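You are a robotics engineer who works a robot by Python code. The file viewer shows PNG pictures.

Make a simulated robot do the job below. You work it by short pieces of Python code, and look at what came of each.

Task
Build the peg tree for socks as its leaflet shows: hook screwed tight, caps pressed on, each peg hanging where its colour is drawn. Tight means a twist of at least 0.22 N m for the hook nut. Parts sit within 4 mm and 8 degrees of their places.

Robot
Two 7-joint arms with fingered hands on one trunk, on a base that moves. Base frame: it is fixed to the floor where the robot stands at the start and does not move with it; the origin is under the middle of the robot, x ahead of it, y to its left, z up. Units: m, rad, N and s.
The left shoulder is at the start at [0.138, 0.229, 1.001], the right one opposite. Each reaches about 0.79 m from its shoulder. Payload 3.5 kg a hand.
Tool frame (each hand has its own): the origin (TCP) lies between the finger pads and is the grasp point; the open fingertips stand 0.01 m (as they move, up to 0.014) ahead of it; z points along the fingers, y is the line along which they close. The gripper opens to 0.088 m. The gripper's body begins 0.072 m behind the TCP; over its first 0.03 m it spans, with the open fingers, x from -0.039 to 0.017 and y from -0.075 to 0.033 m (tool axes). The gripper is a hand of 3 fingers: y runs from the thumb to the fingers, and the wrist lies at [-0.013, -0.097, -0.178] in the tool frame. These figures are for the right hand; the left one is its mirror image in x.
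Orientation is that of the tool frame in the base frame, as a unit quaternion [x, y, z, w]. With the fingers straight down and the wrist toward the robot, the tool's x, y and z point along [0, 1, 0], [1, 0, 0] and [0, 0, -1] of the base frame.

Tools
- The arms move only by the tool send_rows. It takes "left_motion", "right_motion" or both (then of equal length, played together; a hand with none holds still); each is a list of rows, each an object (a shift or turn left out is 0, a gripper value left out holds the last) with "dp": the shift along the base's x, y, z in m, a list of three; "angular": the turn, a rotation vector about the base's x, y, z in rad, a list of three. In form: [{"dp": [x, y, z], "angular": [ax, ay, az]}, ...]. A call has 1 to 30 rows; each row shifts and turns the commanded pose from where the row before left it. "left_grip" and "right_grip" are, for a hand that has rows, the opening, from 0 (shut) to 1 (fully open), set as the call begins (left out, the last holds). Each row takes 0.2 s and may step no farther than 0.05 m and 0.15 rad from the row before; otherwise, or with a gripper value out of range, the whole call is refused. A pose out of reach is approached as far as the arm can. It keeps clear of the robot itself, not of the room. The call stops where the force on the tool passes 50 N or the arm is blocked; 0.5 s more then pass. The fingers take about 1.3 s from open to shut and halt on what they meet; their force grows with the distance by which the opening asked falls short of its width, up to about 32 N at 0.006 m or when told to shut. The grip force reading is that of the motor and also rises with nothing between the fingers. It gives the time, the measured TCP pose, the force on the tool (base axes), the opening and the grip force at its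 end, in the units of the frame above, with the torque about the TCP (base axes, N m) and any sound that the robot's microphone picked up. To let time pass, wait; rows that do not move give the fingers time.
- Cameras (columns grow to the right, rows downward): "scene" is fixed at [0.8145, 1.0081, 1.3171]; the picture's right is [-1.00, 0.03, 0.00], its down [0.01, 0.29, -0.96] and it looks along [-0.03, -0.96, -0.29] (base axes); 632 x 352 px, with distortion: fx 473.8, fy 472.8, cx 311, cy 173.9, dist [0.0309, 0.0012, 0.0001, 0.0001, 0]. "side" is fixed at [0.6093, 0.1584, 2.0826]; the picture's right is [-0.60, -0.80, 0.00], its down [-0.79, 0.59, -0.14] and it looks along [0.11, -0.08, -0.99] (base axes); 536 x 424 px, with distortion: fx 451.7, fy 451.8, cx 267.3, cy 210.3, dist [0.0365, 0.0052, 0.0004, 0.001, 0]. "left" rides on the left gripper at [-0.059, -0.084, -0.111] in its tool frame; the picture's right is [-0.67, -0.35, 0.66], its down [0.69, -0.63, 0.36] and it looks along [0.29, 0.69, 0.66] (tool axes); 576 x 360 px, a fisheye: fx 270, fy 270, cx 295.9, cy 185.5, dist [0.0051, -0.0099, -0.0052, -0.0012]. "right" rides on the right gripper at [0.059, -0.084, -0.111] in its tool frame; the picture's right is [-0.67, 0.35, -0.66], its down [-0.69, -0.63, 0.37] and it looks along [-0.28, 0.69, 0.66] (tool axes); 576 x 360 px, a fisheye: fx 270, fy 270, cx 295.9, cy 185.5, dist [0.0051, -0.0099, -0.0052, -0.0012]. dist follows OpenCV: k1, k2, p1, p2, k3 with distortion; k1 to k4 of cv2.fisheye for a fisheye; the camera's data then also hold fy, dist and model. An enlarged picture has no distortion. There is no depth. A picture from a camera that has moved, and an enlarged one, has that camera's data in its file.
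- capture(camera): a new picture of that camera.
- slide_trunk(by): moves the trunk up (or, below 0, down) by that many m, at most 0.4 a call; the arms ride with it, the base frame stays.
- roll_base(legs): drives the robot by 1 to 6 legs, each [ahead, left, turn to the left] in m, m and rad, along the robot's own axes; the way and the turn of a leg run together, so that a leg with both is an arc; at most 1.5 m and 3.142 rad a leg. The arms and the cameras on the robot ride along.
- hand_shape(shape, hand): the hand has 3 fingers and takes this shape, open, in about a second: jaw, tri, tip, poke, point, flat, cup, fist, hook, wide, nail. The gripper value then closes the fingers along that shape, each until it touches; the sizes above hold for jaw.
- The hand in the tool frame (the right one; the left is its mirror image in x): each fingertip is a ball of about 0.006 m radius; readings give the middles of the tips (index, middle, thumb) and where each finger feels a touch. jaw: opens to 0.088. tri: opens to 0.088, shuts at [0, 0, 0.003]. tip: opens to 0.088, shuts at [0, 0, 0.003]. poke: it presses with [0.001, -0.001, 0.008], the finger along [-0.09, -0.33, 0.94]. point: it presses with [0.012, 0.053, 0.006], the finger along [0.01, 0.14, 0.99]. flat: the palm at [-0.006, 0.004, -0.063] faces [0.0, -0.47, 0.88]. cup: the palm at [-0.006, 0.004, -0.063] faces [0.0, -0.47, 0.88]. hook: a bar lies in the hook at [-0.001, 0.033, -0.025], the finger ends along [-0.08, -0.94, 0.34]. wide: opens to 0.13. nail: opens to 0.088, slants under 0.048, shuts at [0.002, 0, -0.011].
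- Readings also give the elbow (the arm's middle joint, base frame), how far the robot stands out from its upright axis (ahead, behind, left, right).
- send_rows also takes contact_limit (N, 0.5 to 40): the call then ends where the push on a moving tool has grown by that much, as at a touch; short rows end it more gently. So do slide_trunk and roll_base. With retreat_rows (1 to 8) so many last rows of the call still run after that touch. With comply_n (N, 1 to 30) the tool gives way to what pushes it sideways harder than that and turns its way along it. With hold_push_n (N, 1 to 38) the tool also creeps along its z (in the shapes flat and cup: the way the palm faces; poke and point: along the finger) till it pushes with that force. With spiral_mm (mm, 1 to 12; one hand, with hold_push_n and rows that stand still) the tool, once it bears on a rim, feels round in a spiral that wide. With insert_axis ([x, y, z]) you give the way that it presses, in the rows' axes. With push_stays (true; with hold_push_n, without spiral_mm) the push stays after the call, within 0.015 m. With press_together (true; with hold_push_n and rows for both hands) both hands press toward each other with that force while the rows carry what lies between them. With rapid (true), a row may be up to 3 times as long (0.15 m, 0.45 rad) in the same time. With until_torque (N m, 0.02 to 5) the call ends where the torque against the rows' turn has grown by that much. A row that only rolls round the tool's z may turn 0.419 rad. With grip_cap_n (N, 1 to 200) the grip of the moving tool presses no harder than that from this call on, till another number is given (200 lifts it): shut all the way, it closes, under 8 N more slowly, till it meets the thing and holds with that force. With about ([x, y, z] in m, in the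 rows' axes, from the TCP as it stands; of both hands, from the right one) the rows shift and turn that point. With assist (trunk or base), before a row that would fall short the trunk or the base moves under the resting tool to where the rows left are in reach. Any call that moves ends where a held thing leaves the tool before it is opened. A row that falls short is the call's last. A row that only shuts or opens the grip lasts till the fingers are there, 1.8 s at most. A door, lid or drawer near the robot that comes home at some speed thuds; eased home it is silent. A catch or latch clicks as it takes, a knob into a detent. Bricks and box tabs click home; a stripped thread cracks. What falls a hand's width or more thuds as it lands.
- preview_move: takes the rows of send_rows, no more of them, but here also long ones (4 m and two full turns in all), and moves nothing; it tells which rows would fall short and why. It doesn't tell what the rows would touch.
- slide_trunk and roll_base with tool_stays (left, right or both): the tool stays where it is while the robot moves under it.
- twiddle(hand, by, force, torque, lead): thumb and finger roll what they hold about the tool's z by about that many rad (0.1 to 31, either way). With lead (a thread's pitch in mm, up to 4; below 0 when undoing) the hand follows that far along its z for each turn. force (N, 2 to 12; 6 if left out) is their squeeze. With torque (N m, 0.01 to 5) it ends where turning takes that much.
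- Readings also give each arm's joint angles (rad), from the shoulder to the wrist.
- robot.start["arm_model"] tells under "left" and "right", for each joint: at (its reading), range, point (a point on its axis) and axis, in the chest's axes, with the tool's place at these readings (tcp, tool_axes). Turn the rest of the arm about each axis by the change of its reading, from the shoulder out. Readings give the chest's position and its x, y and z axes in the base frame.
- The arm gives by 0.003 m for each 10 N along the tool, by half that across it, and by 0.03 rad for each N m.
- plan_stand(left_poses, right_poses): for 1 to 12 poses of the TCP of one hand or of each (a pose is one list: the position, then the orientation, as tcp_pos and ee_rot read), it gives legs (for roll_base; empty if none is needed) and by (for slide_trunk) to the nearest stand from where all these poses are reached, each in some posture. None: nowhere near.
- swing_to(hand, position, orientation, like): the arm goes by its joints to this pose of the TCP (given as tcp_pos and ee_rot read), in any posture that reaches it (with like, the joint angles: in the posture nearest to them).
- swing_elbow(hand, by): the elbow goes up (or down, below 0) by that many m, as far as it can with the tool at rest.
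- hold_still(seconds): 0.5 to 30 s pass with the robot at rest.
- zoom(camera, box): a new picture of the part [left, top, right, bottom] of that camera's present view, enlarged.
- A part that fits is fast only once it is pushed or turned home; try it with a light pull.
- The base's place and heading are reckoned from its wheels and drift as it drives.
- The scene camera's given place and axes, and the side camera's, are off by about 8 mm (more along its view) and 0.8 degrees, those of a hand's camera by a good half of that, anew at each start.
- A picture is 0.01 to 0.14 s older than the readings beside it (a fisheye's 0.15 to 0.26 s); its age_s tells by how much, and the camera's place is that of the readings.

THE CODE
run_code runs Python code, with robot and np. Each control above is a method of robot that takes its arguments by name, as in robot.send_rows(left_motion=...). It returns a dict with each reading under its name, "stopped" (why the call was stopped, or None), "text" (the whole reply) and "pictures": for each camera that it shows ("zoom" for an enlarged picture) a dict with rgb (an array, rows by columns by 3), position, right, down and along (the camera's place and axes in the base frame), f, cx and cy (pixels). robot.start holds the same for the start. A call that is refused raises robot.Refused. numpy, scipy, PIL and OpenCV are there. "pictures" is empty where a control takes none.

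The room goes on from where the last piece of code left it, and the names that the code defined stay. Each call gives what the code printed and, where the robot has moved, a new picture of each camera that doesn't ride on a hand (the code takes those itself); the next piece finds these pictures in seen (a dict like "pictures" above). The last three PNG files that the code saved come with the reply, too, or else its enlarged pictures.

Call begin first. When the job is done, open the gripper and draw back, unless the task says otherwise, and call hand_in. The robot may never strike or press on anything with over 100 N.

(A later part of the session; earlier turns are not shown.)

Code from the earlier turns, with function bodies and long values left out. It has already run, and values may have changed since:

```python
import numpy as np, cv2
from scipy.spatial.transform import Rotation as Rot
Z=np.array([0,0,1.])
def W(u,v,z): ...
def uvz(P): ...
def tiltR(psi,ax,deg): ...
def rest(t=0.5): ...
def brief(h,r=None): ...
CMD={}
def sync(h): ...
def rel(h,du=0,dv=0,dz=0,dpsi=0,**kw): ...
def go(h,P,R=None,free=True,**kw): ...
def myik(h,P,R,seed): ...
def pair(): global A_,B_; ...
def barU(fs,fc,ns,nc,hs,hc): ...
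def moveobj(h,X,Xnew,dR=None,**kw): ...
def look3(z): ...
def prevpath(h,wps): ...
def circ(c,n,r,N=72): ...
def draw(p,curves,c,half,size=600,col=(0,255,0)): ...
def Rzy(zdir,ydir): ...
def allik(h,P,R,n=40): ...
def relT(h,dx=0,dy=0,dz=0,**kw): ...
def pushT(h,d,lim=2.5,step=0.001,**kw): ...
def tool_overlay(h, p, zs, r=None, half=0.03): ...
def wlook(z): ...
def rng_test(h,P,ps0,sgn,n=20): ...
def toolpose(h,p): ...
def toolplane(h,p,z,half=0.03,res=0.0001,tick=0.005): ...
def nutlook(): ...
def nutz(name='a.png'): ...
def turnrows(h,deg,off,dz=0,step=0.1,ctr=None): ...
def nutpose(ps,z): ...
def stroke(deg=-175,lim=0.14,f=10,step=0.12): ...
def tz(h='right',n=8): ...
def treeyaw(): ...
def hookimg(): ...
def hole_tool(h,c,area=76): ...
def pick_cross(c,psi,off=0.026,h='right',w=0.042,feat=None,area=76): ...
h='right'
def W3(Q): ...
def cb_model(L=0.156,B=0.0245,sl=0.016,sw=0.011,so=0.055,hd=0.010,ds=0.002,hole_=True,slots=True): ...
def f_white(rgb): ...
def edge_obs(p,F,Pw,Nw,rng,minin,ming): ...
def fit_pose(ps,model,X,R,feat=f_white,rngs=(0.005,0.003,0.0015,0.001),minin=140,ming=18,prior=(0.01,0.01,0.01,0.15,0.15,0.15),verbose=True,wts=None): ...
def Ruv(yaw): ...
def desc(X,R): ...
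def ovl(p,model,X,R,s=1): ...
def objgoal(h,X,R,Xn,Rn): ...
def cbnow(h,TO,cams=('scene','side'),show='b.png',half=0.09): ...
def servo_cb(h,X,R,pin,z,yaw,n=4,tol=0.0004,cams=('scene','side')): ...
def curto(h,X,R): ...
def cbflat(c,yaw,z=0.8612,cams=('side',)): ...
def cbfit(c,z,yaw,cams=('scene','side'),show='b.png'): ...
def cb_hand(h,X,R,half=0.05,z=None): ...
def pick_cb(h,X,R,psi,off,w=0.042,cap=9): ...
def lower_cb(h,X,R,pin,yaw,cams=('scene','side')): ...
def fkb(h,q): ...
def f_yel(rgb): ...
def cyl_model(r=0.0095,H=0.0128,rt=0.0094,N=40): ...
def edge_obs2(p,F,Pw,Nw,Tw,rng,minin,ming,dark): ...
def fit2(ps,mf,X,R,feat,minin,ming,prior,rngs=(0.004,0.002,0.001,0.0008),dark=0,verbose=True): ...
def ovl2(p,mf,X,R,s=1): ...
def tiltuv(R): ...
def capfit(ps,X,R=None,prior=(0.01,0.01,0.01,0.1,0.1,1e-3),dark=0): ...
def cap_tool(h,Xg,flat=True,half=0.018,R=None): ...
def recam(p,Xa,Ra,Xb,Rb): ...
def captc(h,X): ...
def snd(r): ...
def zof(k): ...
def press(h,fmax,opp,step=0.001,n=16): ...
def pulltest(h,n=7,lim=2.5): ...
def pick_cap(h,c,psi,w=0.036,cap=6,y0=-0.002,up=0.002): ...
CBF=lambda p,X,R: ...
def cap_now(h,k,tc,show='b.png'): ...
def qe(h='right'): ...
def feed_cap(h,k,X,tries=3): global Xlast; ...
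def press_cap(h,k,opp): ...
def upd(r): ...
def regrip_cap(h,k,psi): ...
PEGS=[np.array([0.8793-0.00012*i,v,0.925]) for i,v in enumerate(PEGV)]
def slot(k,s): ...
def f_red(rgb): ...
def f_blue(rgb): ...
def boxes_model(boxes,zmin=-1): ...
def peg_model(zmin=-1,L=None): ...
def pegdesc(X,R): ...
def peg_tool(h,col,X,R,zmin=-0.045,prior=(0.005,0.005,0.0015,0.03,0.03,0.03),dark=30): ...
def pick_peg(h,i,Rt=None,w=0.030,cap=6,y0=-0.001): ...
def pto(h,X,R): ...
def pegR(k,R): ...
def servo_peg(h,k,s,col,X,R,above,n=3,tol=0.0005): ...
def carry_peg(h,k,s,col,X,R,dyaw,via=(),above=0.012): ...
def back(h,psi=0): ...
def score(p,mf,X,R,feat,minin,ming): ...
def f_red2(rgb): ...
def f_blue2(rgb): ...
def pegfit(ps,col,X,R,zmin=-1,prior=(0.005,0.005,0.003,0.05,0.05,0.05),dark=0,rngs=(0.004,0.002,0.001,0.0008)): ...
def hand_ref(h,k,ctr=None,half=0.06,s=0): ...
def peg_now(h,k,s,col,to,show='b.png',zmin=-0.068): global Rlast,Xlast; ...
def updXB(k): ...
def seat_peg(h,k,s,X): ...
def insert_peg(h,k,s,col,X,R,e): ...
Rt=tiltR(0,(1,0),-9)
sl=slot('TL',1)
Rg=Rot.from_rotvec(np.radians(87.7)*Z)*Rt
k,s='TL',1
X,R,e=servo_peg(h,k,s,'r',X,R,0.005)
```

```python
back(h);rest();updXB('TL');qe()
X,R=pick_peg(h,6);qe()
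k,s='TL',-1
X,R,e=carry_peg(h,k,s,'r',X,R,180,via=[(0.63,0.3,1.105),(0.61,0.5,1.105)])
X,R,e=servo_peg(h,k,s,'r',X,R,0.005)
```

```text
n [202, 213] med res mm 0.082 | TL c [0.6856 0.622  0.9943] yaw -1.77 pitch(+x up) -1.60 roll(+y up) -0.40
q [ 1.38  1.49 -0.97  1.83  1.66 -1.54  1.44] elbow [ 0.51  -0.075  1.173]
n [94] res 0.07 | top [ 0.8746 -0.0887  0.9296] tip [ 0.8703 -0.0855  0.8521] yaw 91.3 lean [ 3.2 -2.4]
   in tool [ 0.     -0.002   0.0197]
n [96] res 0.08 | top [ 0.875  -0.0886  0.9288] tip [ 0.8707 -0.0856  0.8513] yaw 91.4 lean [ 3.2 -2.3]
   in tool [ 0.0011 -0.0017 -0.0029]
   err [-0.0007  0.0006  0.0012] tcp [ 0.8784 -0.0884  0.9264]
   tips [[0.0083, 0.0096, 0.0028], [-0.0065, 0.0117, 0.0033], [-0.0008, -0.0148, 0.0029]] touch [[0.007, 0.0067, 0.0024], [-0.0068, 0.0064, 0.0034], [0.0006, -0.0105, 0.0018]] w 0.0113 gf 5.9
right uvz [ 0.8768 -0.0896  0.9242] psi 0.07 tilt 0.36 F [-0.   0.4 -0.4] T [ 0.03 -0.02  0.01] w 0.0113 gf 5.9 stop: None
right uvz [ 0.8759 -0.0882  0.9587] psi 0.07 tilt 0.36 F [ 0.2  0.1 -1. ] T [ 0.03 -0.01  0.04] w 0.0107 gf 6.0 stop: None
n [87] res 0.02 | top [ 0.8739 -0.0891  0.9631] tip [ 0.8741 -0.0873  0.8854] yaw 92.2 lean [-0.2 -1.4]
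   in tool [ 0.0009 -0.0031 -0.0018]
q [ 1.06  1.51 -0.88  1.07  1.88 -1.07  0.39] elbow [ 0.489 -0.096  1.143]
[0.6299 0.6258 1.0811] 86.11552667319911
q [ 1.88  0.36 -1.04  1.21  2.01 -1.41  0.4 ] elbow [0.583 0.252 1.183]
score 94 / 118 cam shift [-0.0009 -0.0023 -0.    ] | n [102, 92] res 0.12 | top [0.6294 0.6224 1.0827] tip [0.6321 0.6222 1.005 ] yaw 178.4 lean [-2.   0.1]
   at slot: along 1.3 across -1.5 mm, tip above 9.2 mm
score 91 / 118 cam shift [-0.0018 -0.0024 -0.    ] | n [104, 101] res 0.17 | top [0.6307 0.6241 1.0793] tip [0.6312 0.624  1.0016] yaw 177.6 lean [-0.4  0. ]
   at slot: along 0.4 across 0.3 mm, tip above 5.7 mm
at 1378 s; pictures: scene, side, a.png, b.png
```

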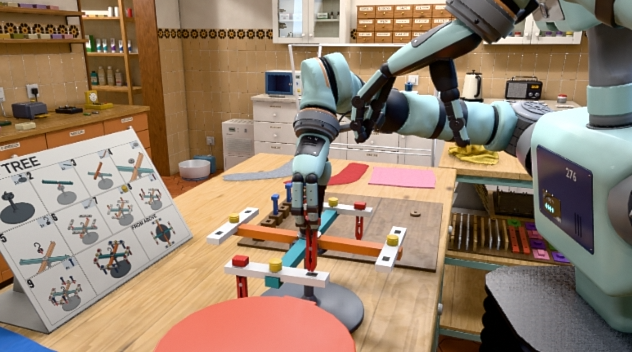

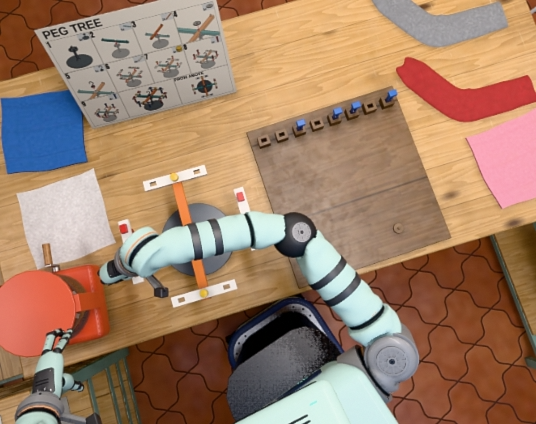

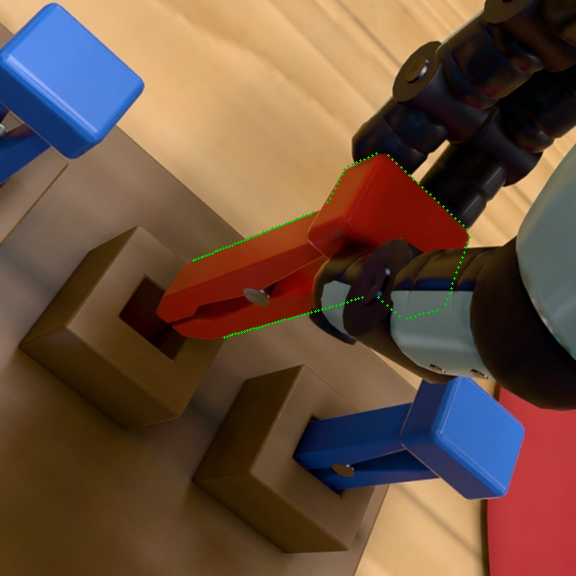

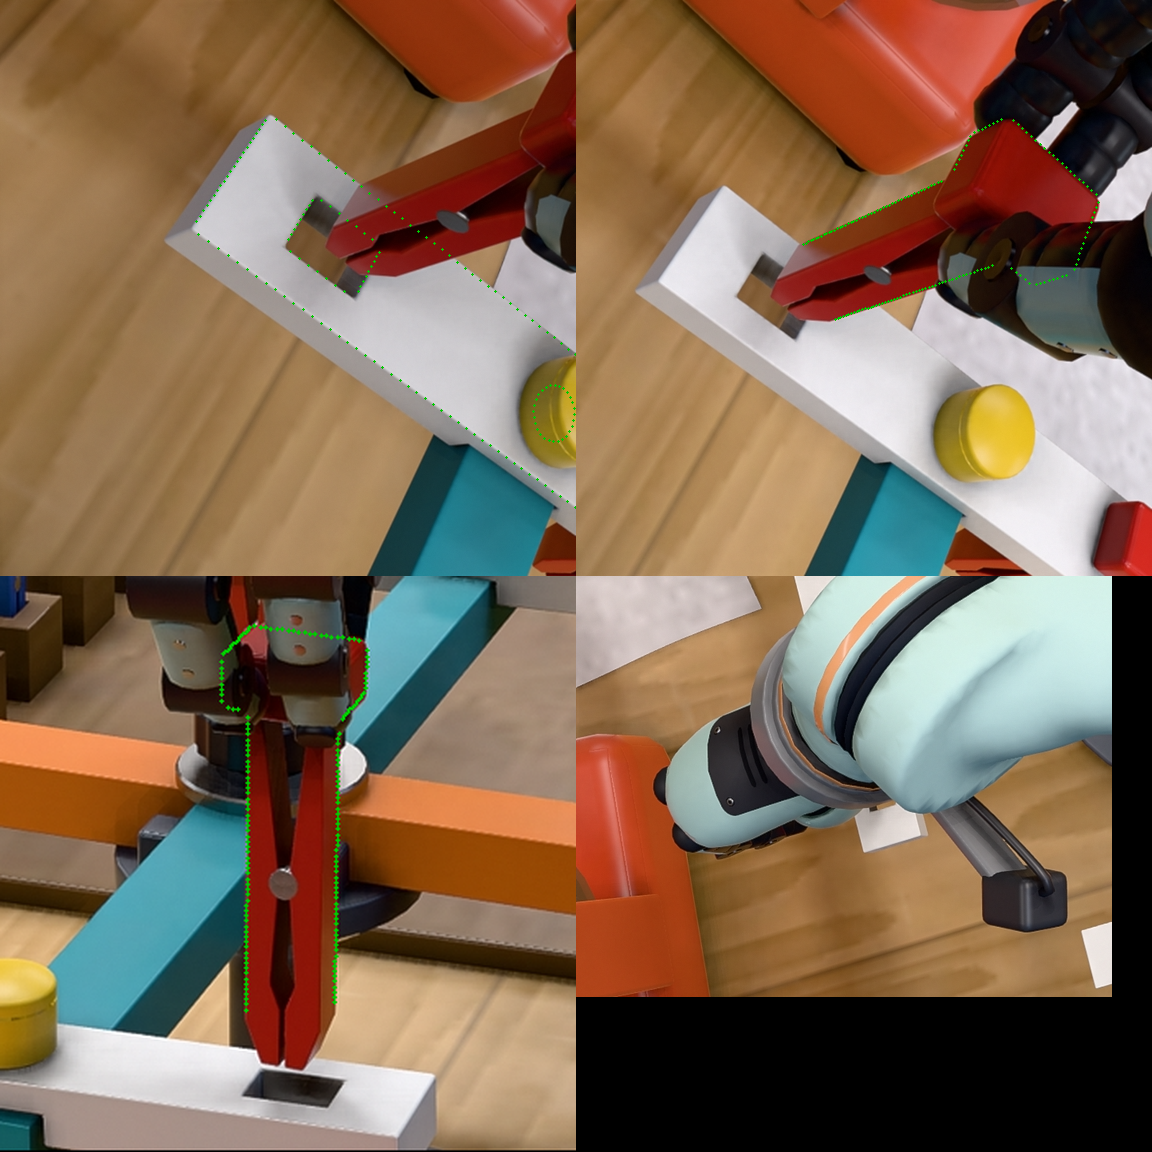

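```python
insert_peg(h,k,s,'r',X,R,e)
```

```text
right uvz [0.6307 0.6276 1.0575] psi 85.81 tilt 0.77 F [-0.6 -0.3  1. ] T [-0.01 -0.03  0.  ] w 0.0121 gf 6.4 stop: None
   >> right_touch: [[0.0076, 0.007, 0.0034], [-0.0066, 0.0061, 0.0026], [0.0007, -0.0096, 0.0019]]
score 86 / 118 cam shift [-0.0011 -0.0009  0.    ] | n [73, 84] res 0.11 | top [0.6309 0.6243 1.0595] tip [0.6315 0.6242 0.9818] yaw 177.5 lean [-0.5  0.1]
   at slot: along 0.8 across 0.5 mm, tip above -14.0 mm
right uvz [0.6315 0.6283 1.0078] psi 85.81 tilt 0.77 F [ 0.9 -0.4 -0.3] T [-0.01 -0.01  0.03] w 0.0107 gf 5.7 stop: None
   ok
right uvz [0.6309 0.628  1.0054] psi 85.81 tilt 0.77 F [ 0.7 -0.3 -1. ] T [-0.01 -0.03 -0.03] w 0.0107 gf 6.0 stop: None
   ok
remaining 1.6 mm
at 1394 s; pictures: scene, side, b.png, c.png
```

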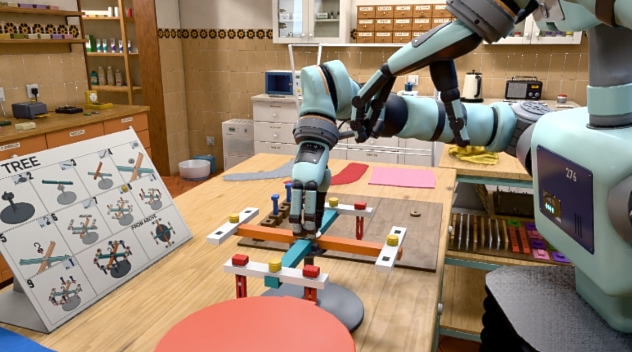

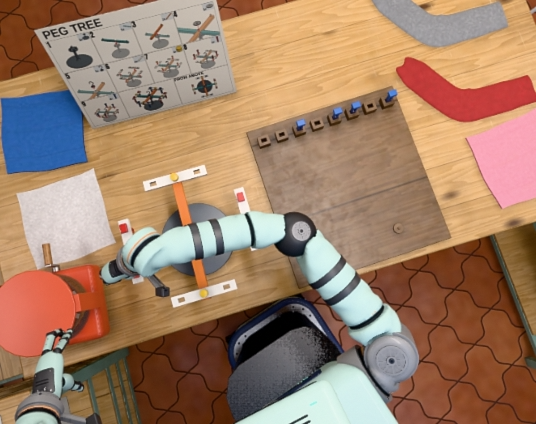

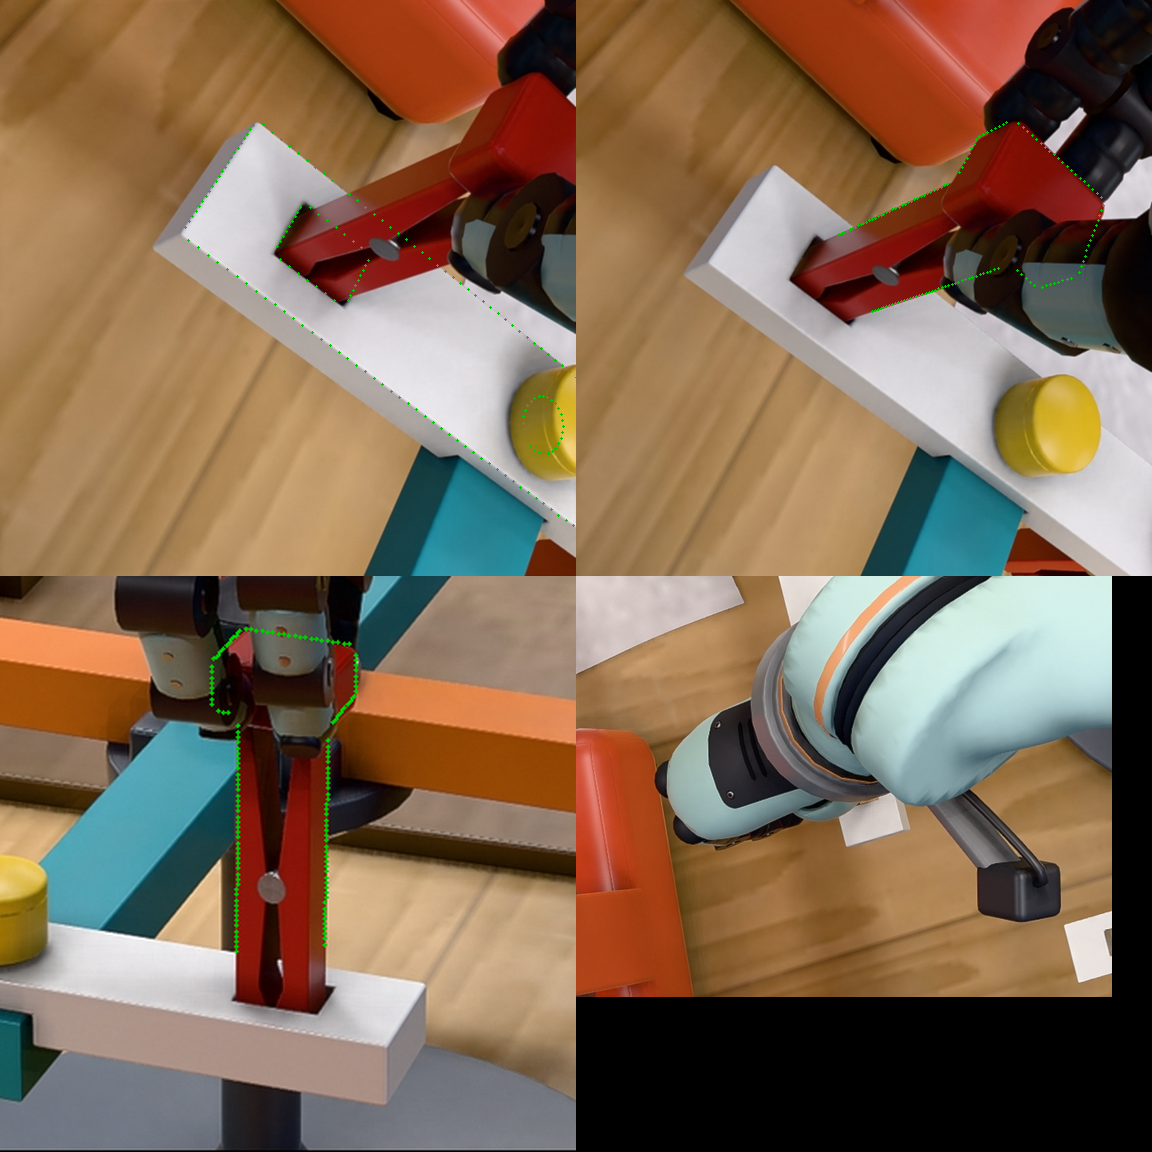

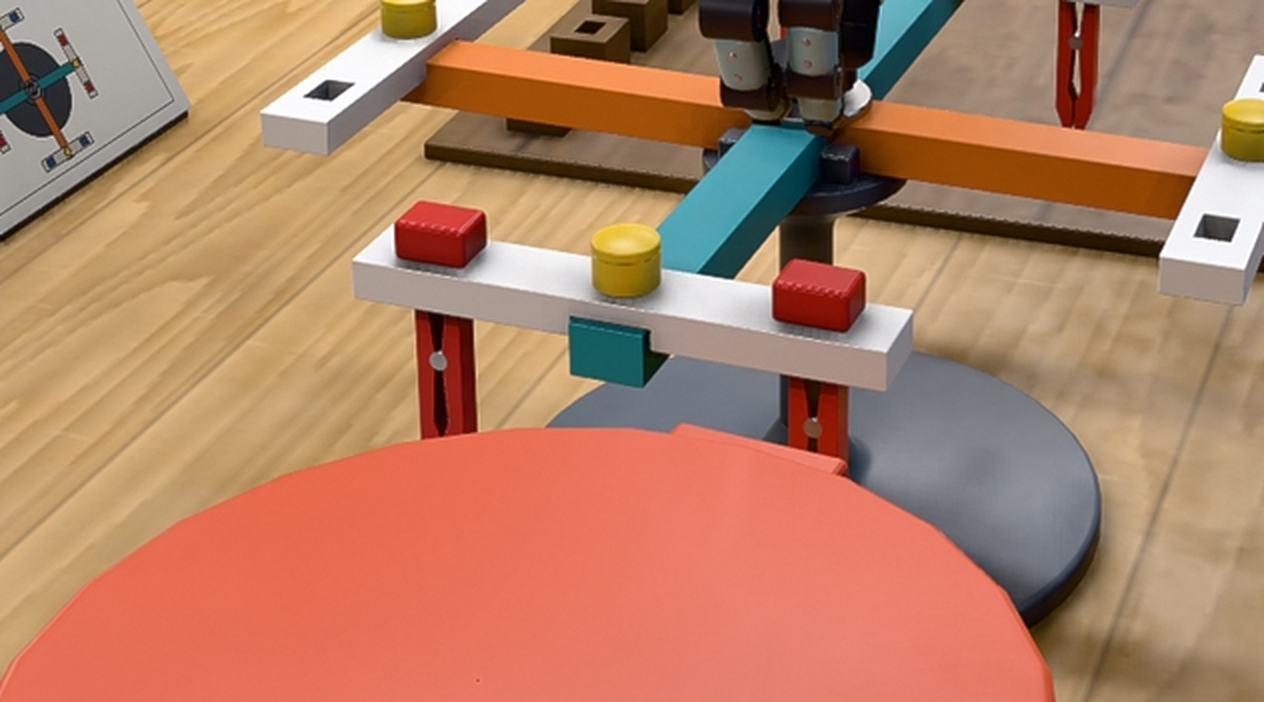

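```python
rel(h,dz=0.045,quiet=True)
P=uvz(CMD[h][0]);go(h,W(0.68,0.3,1.11),CMD[h][1],quiet=True)
back(h);rest();updXB('TL');updXB('OF');updXB('ON');qe()
X,R=pick_peg(h,2);qe()
k,s='OF',1
X,R,e=carry_peg(h,k,s,'b',X,R,0)
X,R,e=servo_peg(h,k,s,'b',X,R,0.005)
```

```text
n [154, 176] med res mm 0.086 | TL c [0.6864 0.6221 0.994 ] yaw -2.46 pitch(+x up) -0.12 roll(+y up) -0.49
n [243, 256] med res mm 0.063 | OF c [0.8229 0.4699 0.994 ] yaw 87.45 pitch(+x up) -0.07 roll(+y up) -0.28
n [249, 262] med res mm 0.098 | ON c [0.5356 0.486  0.9943] yaw 87.42 pitch(+x up) -0.10 roll(+y up) -0.05
q [ 1.37  1.49 -0.96  1.83  1.67 -1.54  1.43] elbow [ 0.507 -0.076  1.178]
n [98] res 0.01 | top [0.8781 0.1179 0.9266] tip [0.8767 0.119  0.849 ] yaw 90.1 lean [ 1.1 -0.8]
   in tool [ 0.0013 -0.0008  0.0233]
n [93] res 0.06 | top [0.8788 0.1181 0.9263] tip [0.8769 0.1194 0.8486] yaw 90.4 lean [ 1.4 -1. ]
   in tool [ 0.001  -0.0016 -0.0011]
   err [-0.0006  0.0005 -0.0006] tcp [0.8802 0.1182 0.9242]
   tips [[0.0075, 0.0136, 0.003], [-0.0083, 0.012, 0.0035], [0.0001, -0.0119, 0.0029]] touch [[0.0068, 0.0085, 0.0027], [-0.0065, 0.0076, 0.003], [-0.0006, -0.0078, 0.0032]] w 0.0117 gf 6.1
right uvz [0.8803 0.1181 0.9241] psi -0.09 tilt 0.16 F [-0.6  0.2  0.6] T [-0.01 -0.03 -0.01] w 0.0117 gf 6.1 stop: None
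right uvz [0.8797 0.1181 0.9575] psi -0.09 tilt 0.23 F [-0.3  0.3  0. ] T [-0.03  0.01  0.  ] w 0.0115 gf 6.1 stop: None
n [84] res 0.03 | top [0.8795 0.1189 0.9611] tip [0.8772 0.1194 0.8834] yaw 90.6 lean [ 1.7 -0.4]
   in tool [ 0.0006 -0.     -0.0011]
q [ 1.27  1.31 -1.    1.45  1.51 -1.29  1.14] elbow [ 0.538 -0.052  1.136]
[0.8256 0.5241 1.0801] -3.2177260524012494
q [ 1.95  0.28 -1.18  0.71  1.57 -1.79  1.68] elbow [0.569 0.28  1.199]
score 99 / 116 cam shift [-0.002  -0.0017 -0.    ] | n [93, 137] res 0.09 | top [0.8252 0.5233 1.0809] tip [0.825  0.5238 1.0032] yaw 87.0 lean [ 0.1 -0.4]
   at slot: along -1.1 across 0.2 mm, tip above 9.2 mm
score 94 / 116 cam shift [-0.0017 -0.0003 -0.    ] | n [93, 140] res 0.09 | top [0.8253 0.5242 1.0764] tip [0.825  0.525  0.9987] yaw 86.9 lean [ 0.2 -0.6]
   at slot: along 0.1 across 0.3 mm, tip above 4.8 mm
at 1425 s; pictures: scene, side, a.png, b.png
```

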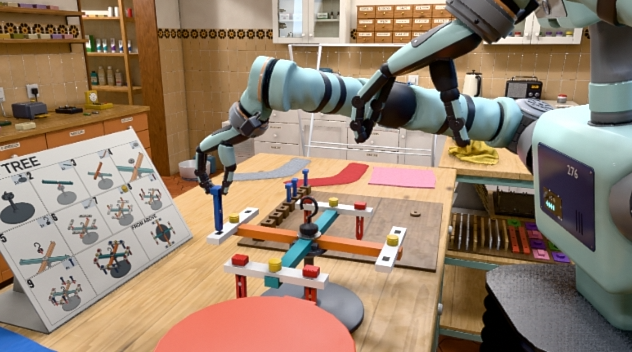

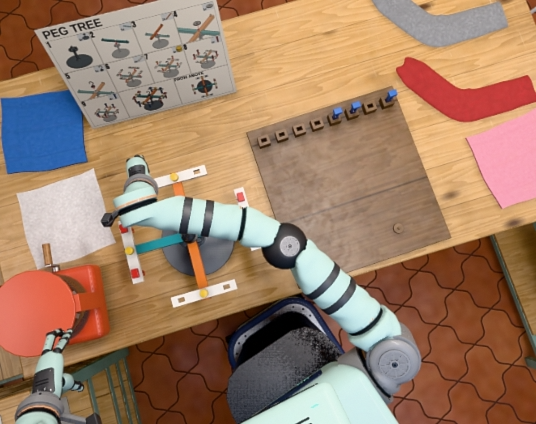

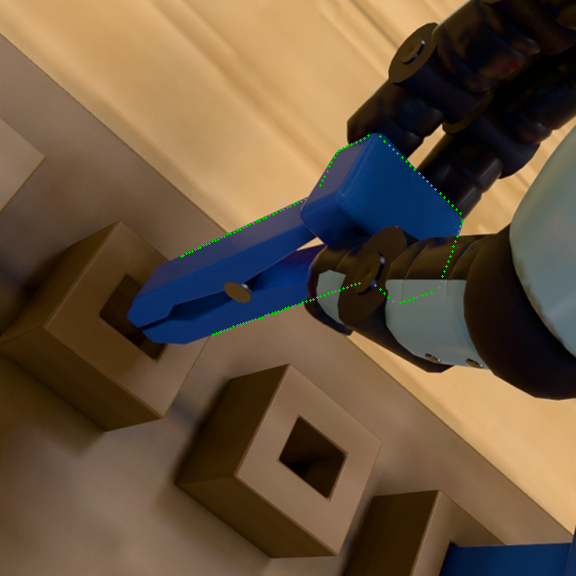

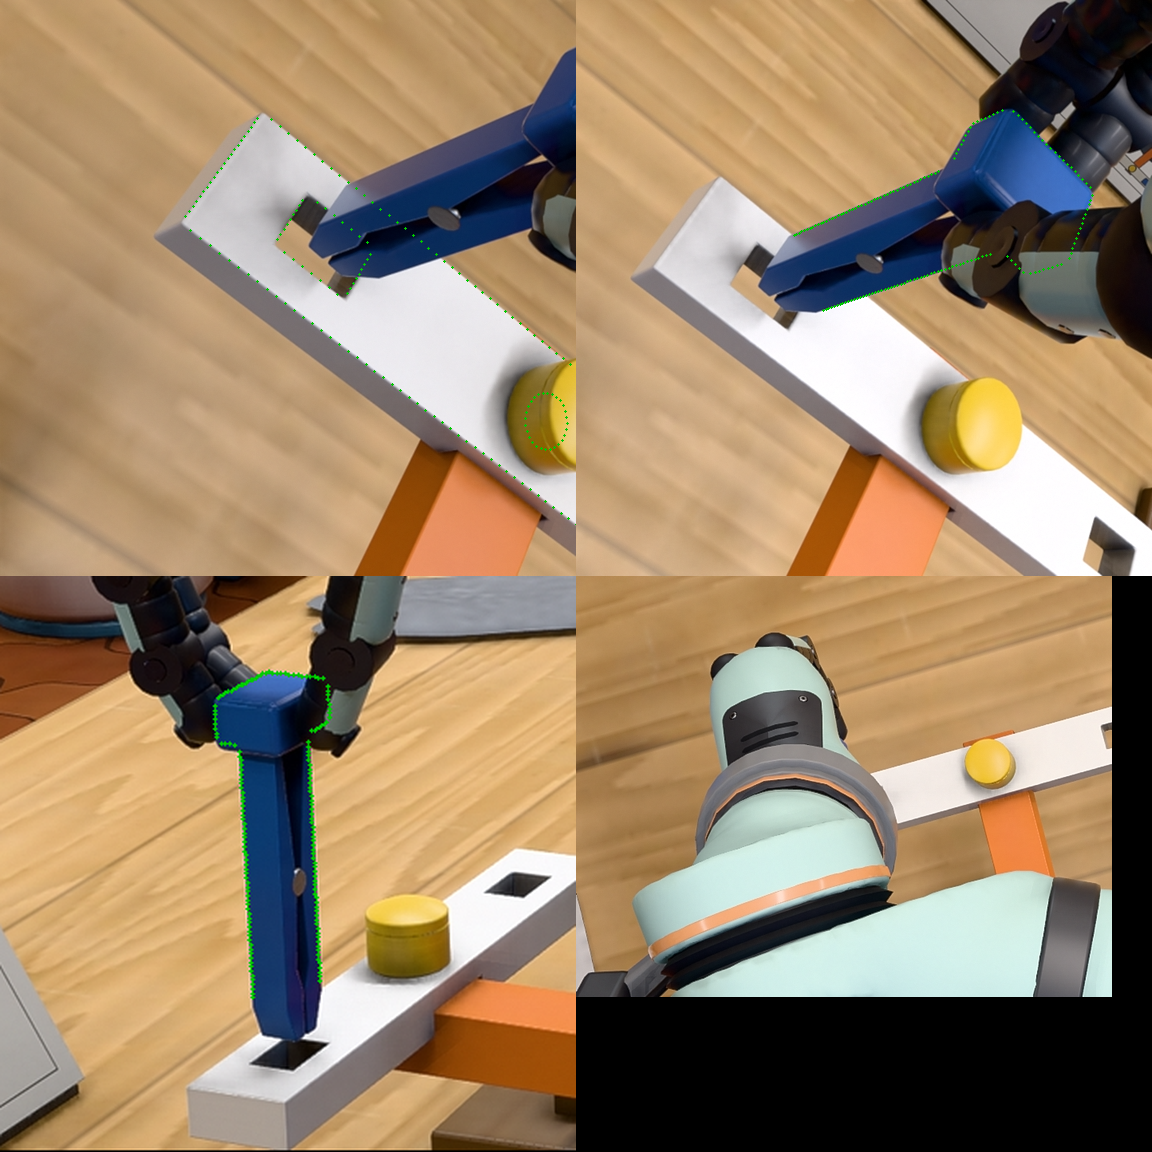

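```python
insert_peg(h,k,s,'b',X,R,e);qe()
back(h);rest();updXB('OF')
X,R=pick_peg(h,4);qe()
k,s='OF',-1
X,R,e=carry_peg(h,k,s,'b',X,R,0)
X,R,e=servo_peg(h,k,s,'b',X,R,0.005)
```

```text
right uvz [0.8261 0.5255 1.0548] psi -3.30 tilt 1.70 F [ 0.2 -0.3  0.1] T [ 0.    0.03 -0.03] w 0.0103 gf 6.3 stop: None
   >> right_touch: [[0.0072, 0.0086, 0.0025], [-0.0065, 0.0078, 0.0036], [-0.0001, -0.0076, 0.0037]]
score 89 / 116 cam shift [-0.001  -0.0006 -0.    ] | n [78, 113] res 0.09 | top [0.8253 0.5236 1.0572] tip [0.8246 0.5246 0.9795] yaw 86.9 lean [ 0.5 -0.7]
   at slot: along -0.5 across 0.5 mm, tip above -14.4 mm
right uvz [0.8258 0.5255 1.0062] psi -3.46 tilt 1.56 F [-0.7  0.7 -0.1] T [ 0.   -0.04  0.02] w 0.0103 gf 6.1 stop: None
   ok
right uvz [0.8253 0.5257 1.0042] psi -3.46 tilt 1.56 F [0.3 0.4 0.1] T [-0.01 -0.01  0.02] w 0.0103 gf 5.7 stop: None
   stop
remaining 2.6 mm
q [ 1.93  0.29 -1.2   0.74  1.57 -1.78  1.7 ] elbow [0.569 0.279 1.192]
n [192, 225] med res mm 0.065 | OF c [0.8228 0.47   0.994 ] yaw 88.40 pitch(+x up) -0.12 roll(+y up) -0.15
n [93] res 0.04 | top [0.8788 0.0153 0.9275] tip [0.8759 0.0174 0.8499] yaw 90.9 lean [ 2.1 -1.5]
   in tool [ 0.0003 -0.0013  0.0208]
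n [92] res 0.08 | top [0.8775 0.0139 0.9272] tip [0.8748 0.0159 0.8496] yaw 90.6 lean [ 2.  -1.5]
   in tool [-0.0001 -0.0011 -0.0014]
   err [-0.0001 -0.0006 -0.0003] tcp [0.8804 0.0146 0.9243]
   tips [[0.0069, 0.0126, 0.0026], [-0.009, 0.0112, 0.0035], [-0.0005, -0.0131, 0.003]] touch [[0.0068, 0.0078, 0.0032], [-0.0079, 0.0068, 0.0039], [-0.0002, -0.0074, 0.0032]] w 0.0107 gf 5.8
right uvz [0.8804 0.0145 0.9242] psi 0.23 tilt 0.16 F [ 0.8 -0.3 -0.9] T [0.03 0.01 0.02] w 0.0107 gf 5.8 stop: None
right uvz [0.8797 0.0151 0.9567] psi 0.23 tilt 0.16 F [ 0.8 -0.5  0. ] T [-0.01 -0.03 -0.02] w 0.0113 gf 5.8 stop: None
n [81] res 0.02 | top [0.8787 0.0138 0.9589] tip [0.8762 0.0155 0.8813] yaw 90.8 lean [ 1.8 -1.3]
   in tool [-0.0007 -0.0007 -0.0017]
q [ 1.17  1.47 -0.96  1.34  1.65 -1.13  0.8 ] elbow [ 0.503 -0.087  1.139]
[0.8224 0.4161 1.0816] -2.1754097100973038
q [ 1.82  0.7  -1.16  1.29  1.66 -1.92  1.84] elbow [0.602 0.151 1.195]
score 108 / 118 cam shift [-0.0016 -0.0006 -0.0001] | n [81, 138] res 0.09 | top [0.8208 0.413  1.083 ] tip [0.8219 0.4118 1.0053] yaw 88.1 lean [-0.9  0.9]
   at slot: along -3.2 across -0.8 mm, tip above 11.2 mm
score 98 / 118 cam shift [-0.0016 -0.0007 -0.    ] | n [87, 139] res 0.10 | top [0.8221 0.4164 1.077 ] tip [0.8214 0.4156 0.9993] yaw 88.6 lean [0.5 0.6]
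   at slot: along 0.6 across -0.1 mm, tip above 5.2 mm
at 1469 s; pictures: scene, side, c.png, a.png, b.png
```

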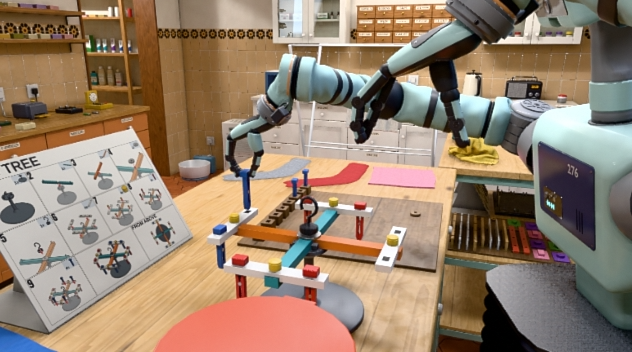

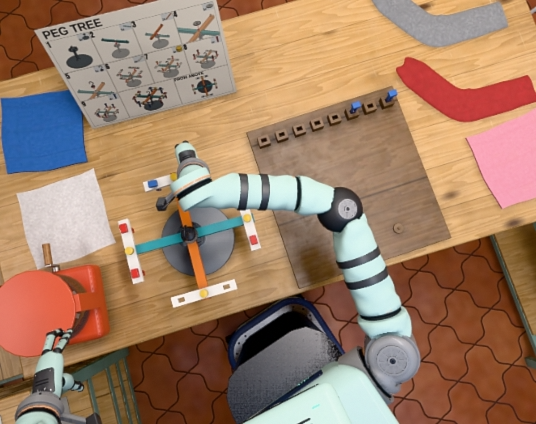

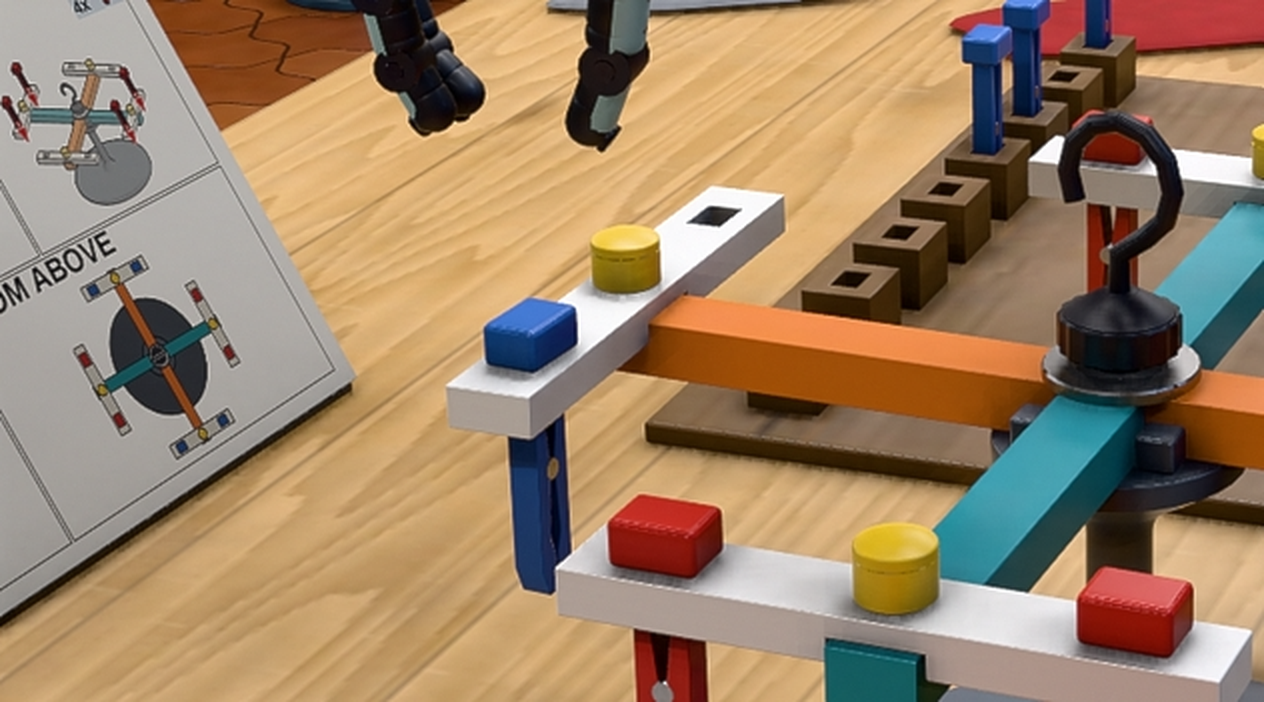

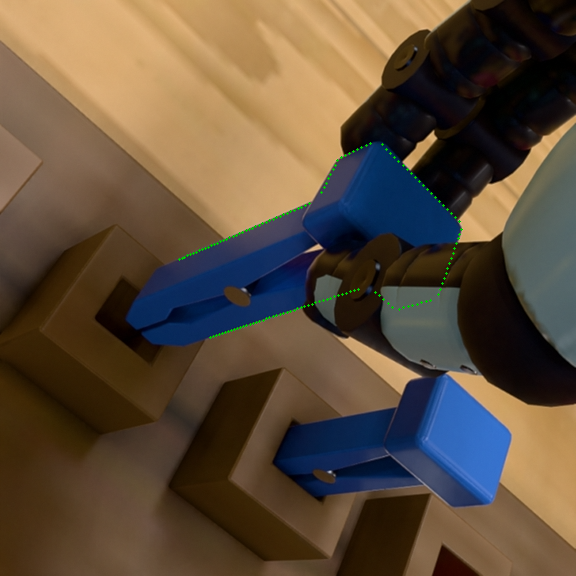

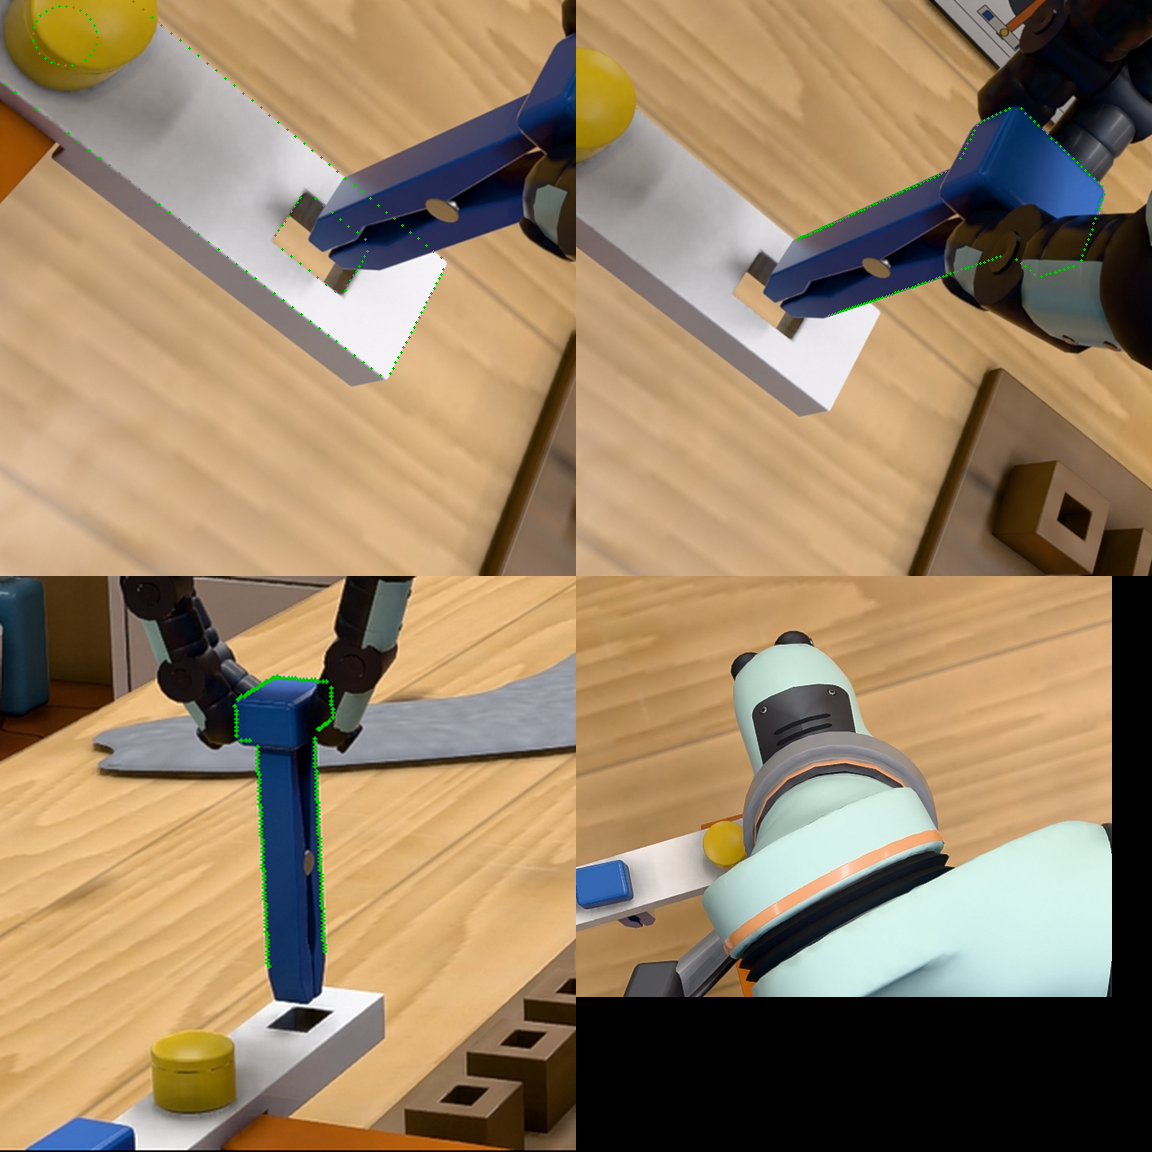

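```python
insert_peg(h,k,s,'b',X,R,e);qe()
back(h);rest()
sync('left');go('left',W(0.50,0.79,1.25),CMD['left'][1],quiet=True);rest();brief('left')
updXB('OF');updXB('ON')
X,R=pick_peg(h,5);qe()
```

```text
right uvz [0.8237 0.4186 1.0547] psi -2.15 tilt 1.31 F [ 0.1  0.1 -0.6] T [-0.01 -0.   -0.01] w 0.0104 gf 6.1 stop: None
   >> right_touch: [[0.0067, 0.0084, 0.0033], [-0.0074, 0.0073, 0.0037], [0.0, -0.0072, 0.0031]]
score 82 / 118 cam shift [-0.0012 -0.0017  0.    ] | n [55, 119] res 0.10 | top [0.8232 0.4148 1.0561] tip [0.8243 0.4127 0.9784] yaw 88.5 lean [-0.8  1.6]
   at slot: along -1.8 across -2.9 mm, tip above -15.7 mm
Traceback (most recent call last):
  File "code200", line 1, in <module>
    insert_peg(h,k,s,'b',X,R,e);qe()
    ~~~~~~~~~~^^^^^^^^^^^^^^^^^
  File "code192", line 14, in insert_peg
    if uvz(X+R.apply([0,0,-PL]))[2]-slot(k,s)[2]>-0.008 or abs(e[1])>0.0016 or abs(e[0])>0.002: raise Stop('not in the slot')
                                                                                                ^^^^^^^^^^^^^^^^^^^^^^^^^^^^^
Stop: not in the slot
at 1474 s; pictures: scene, side, b.png
```

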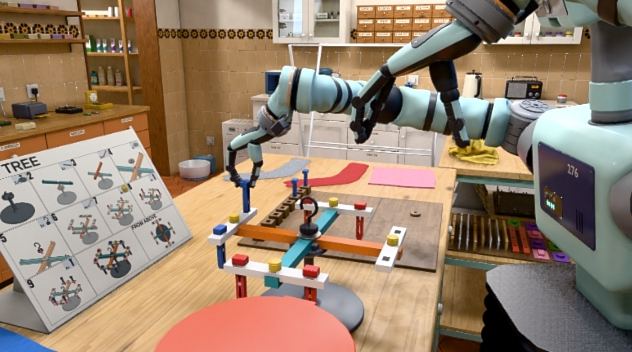

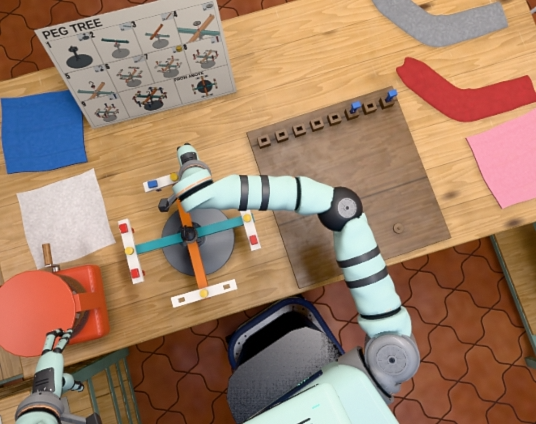

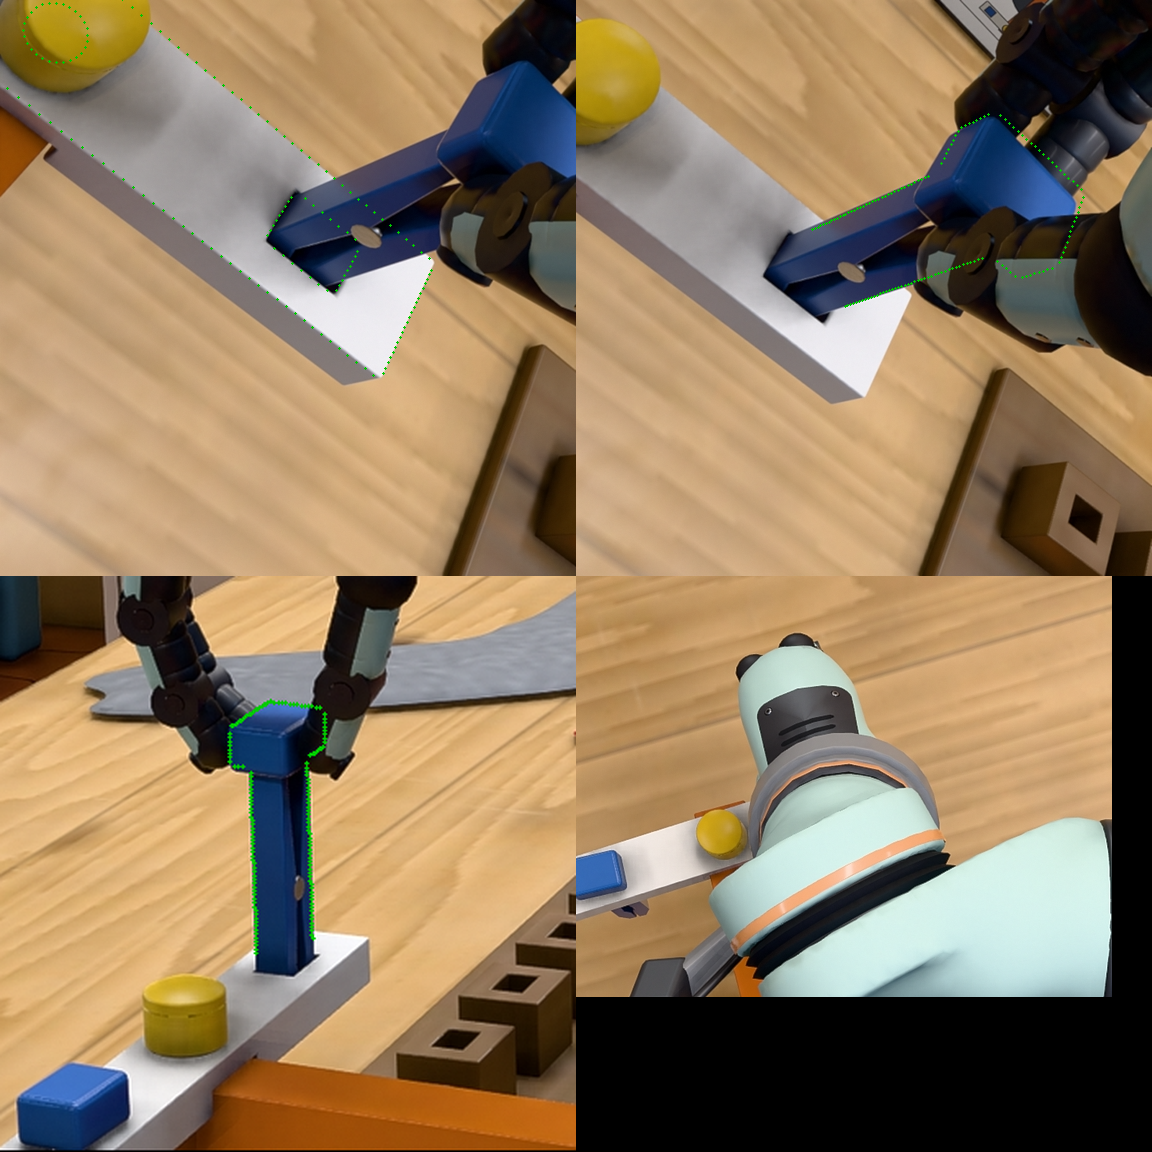

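```python
X,R=Xlast,Rlast;to=pto(h,X,R)
updXB('OF')
rel(h,du=-0.0017,dv=-0.0005,quiet=True,pad=2);rest();updXB('OF')
X,R,e=peg_now(h,k,s,'b',to);print(np.round(slot(k,s),4))
```

```text
n [144, 107] med res mm 0.064 | OF c [0.8231 0.4703 0.994 ] yaw 89.49 pitch(+x up) -0.14 roll(+y up) -0.22
n [145, 102] med res mm 0.058 | OF c [0.8229 0.4707 0.994 ] yaw 88.38 pitch(+x up) -0.13 roll(+y up) -0.22
score 86 / 118 cam shift [-0.0025 -0.0008 -0.    ] | n [59, 112] res 0.08 | top [0.8204 0.4167 1.0565] tip [0.8214 0.4158 0.9788] yaw 88.4 lean [-0.7  0.7]
   at slot: along 0.2 across 0.2 mm, tip above -15.3 mm
[0.8214 0.4157 0.9941]
at 1475 s; pictures: scene, side, b.png
```

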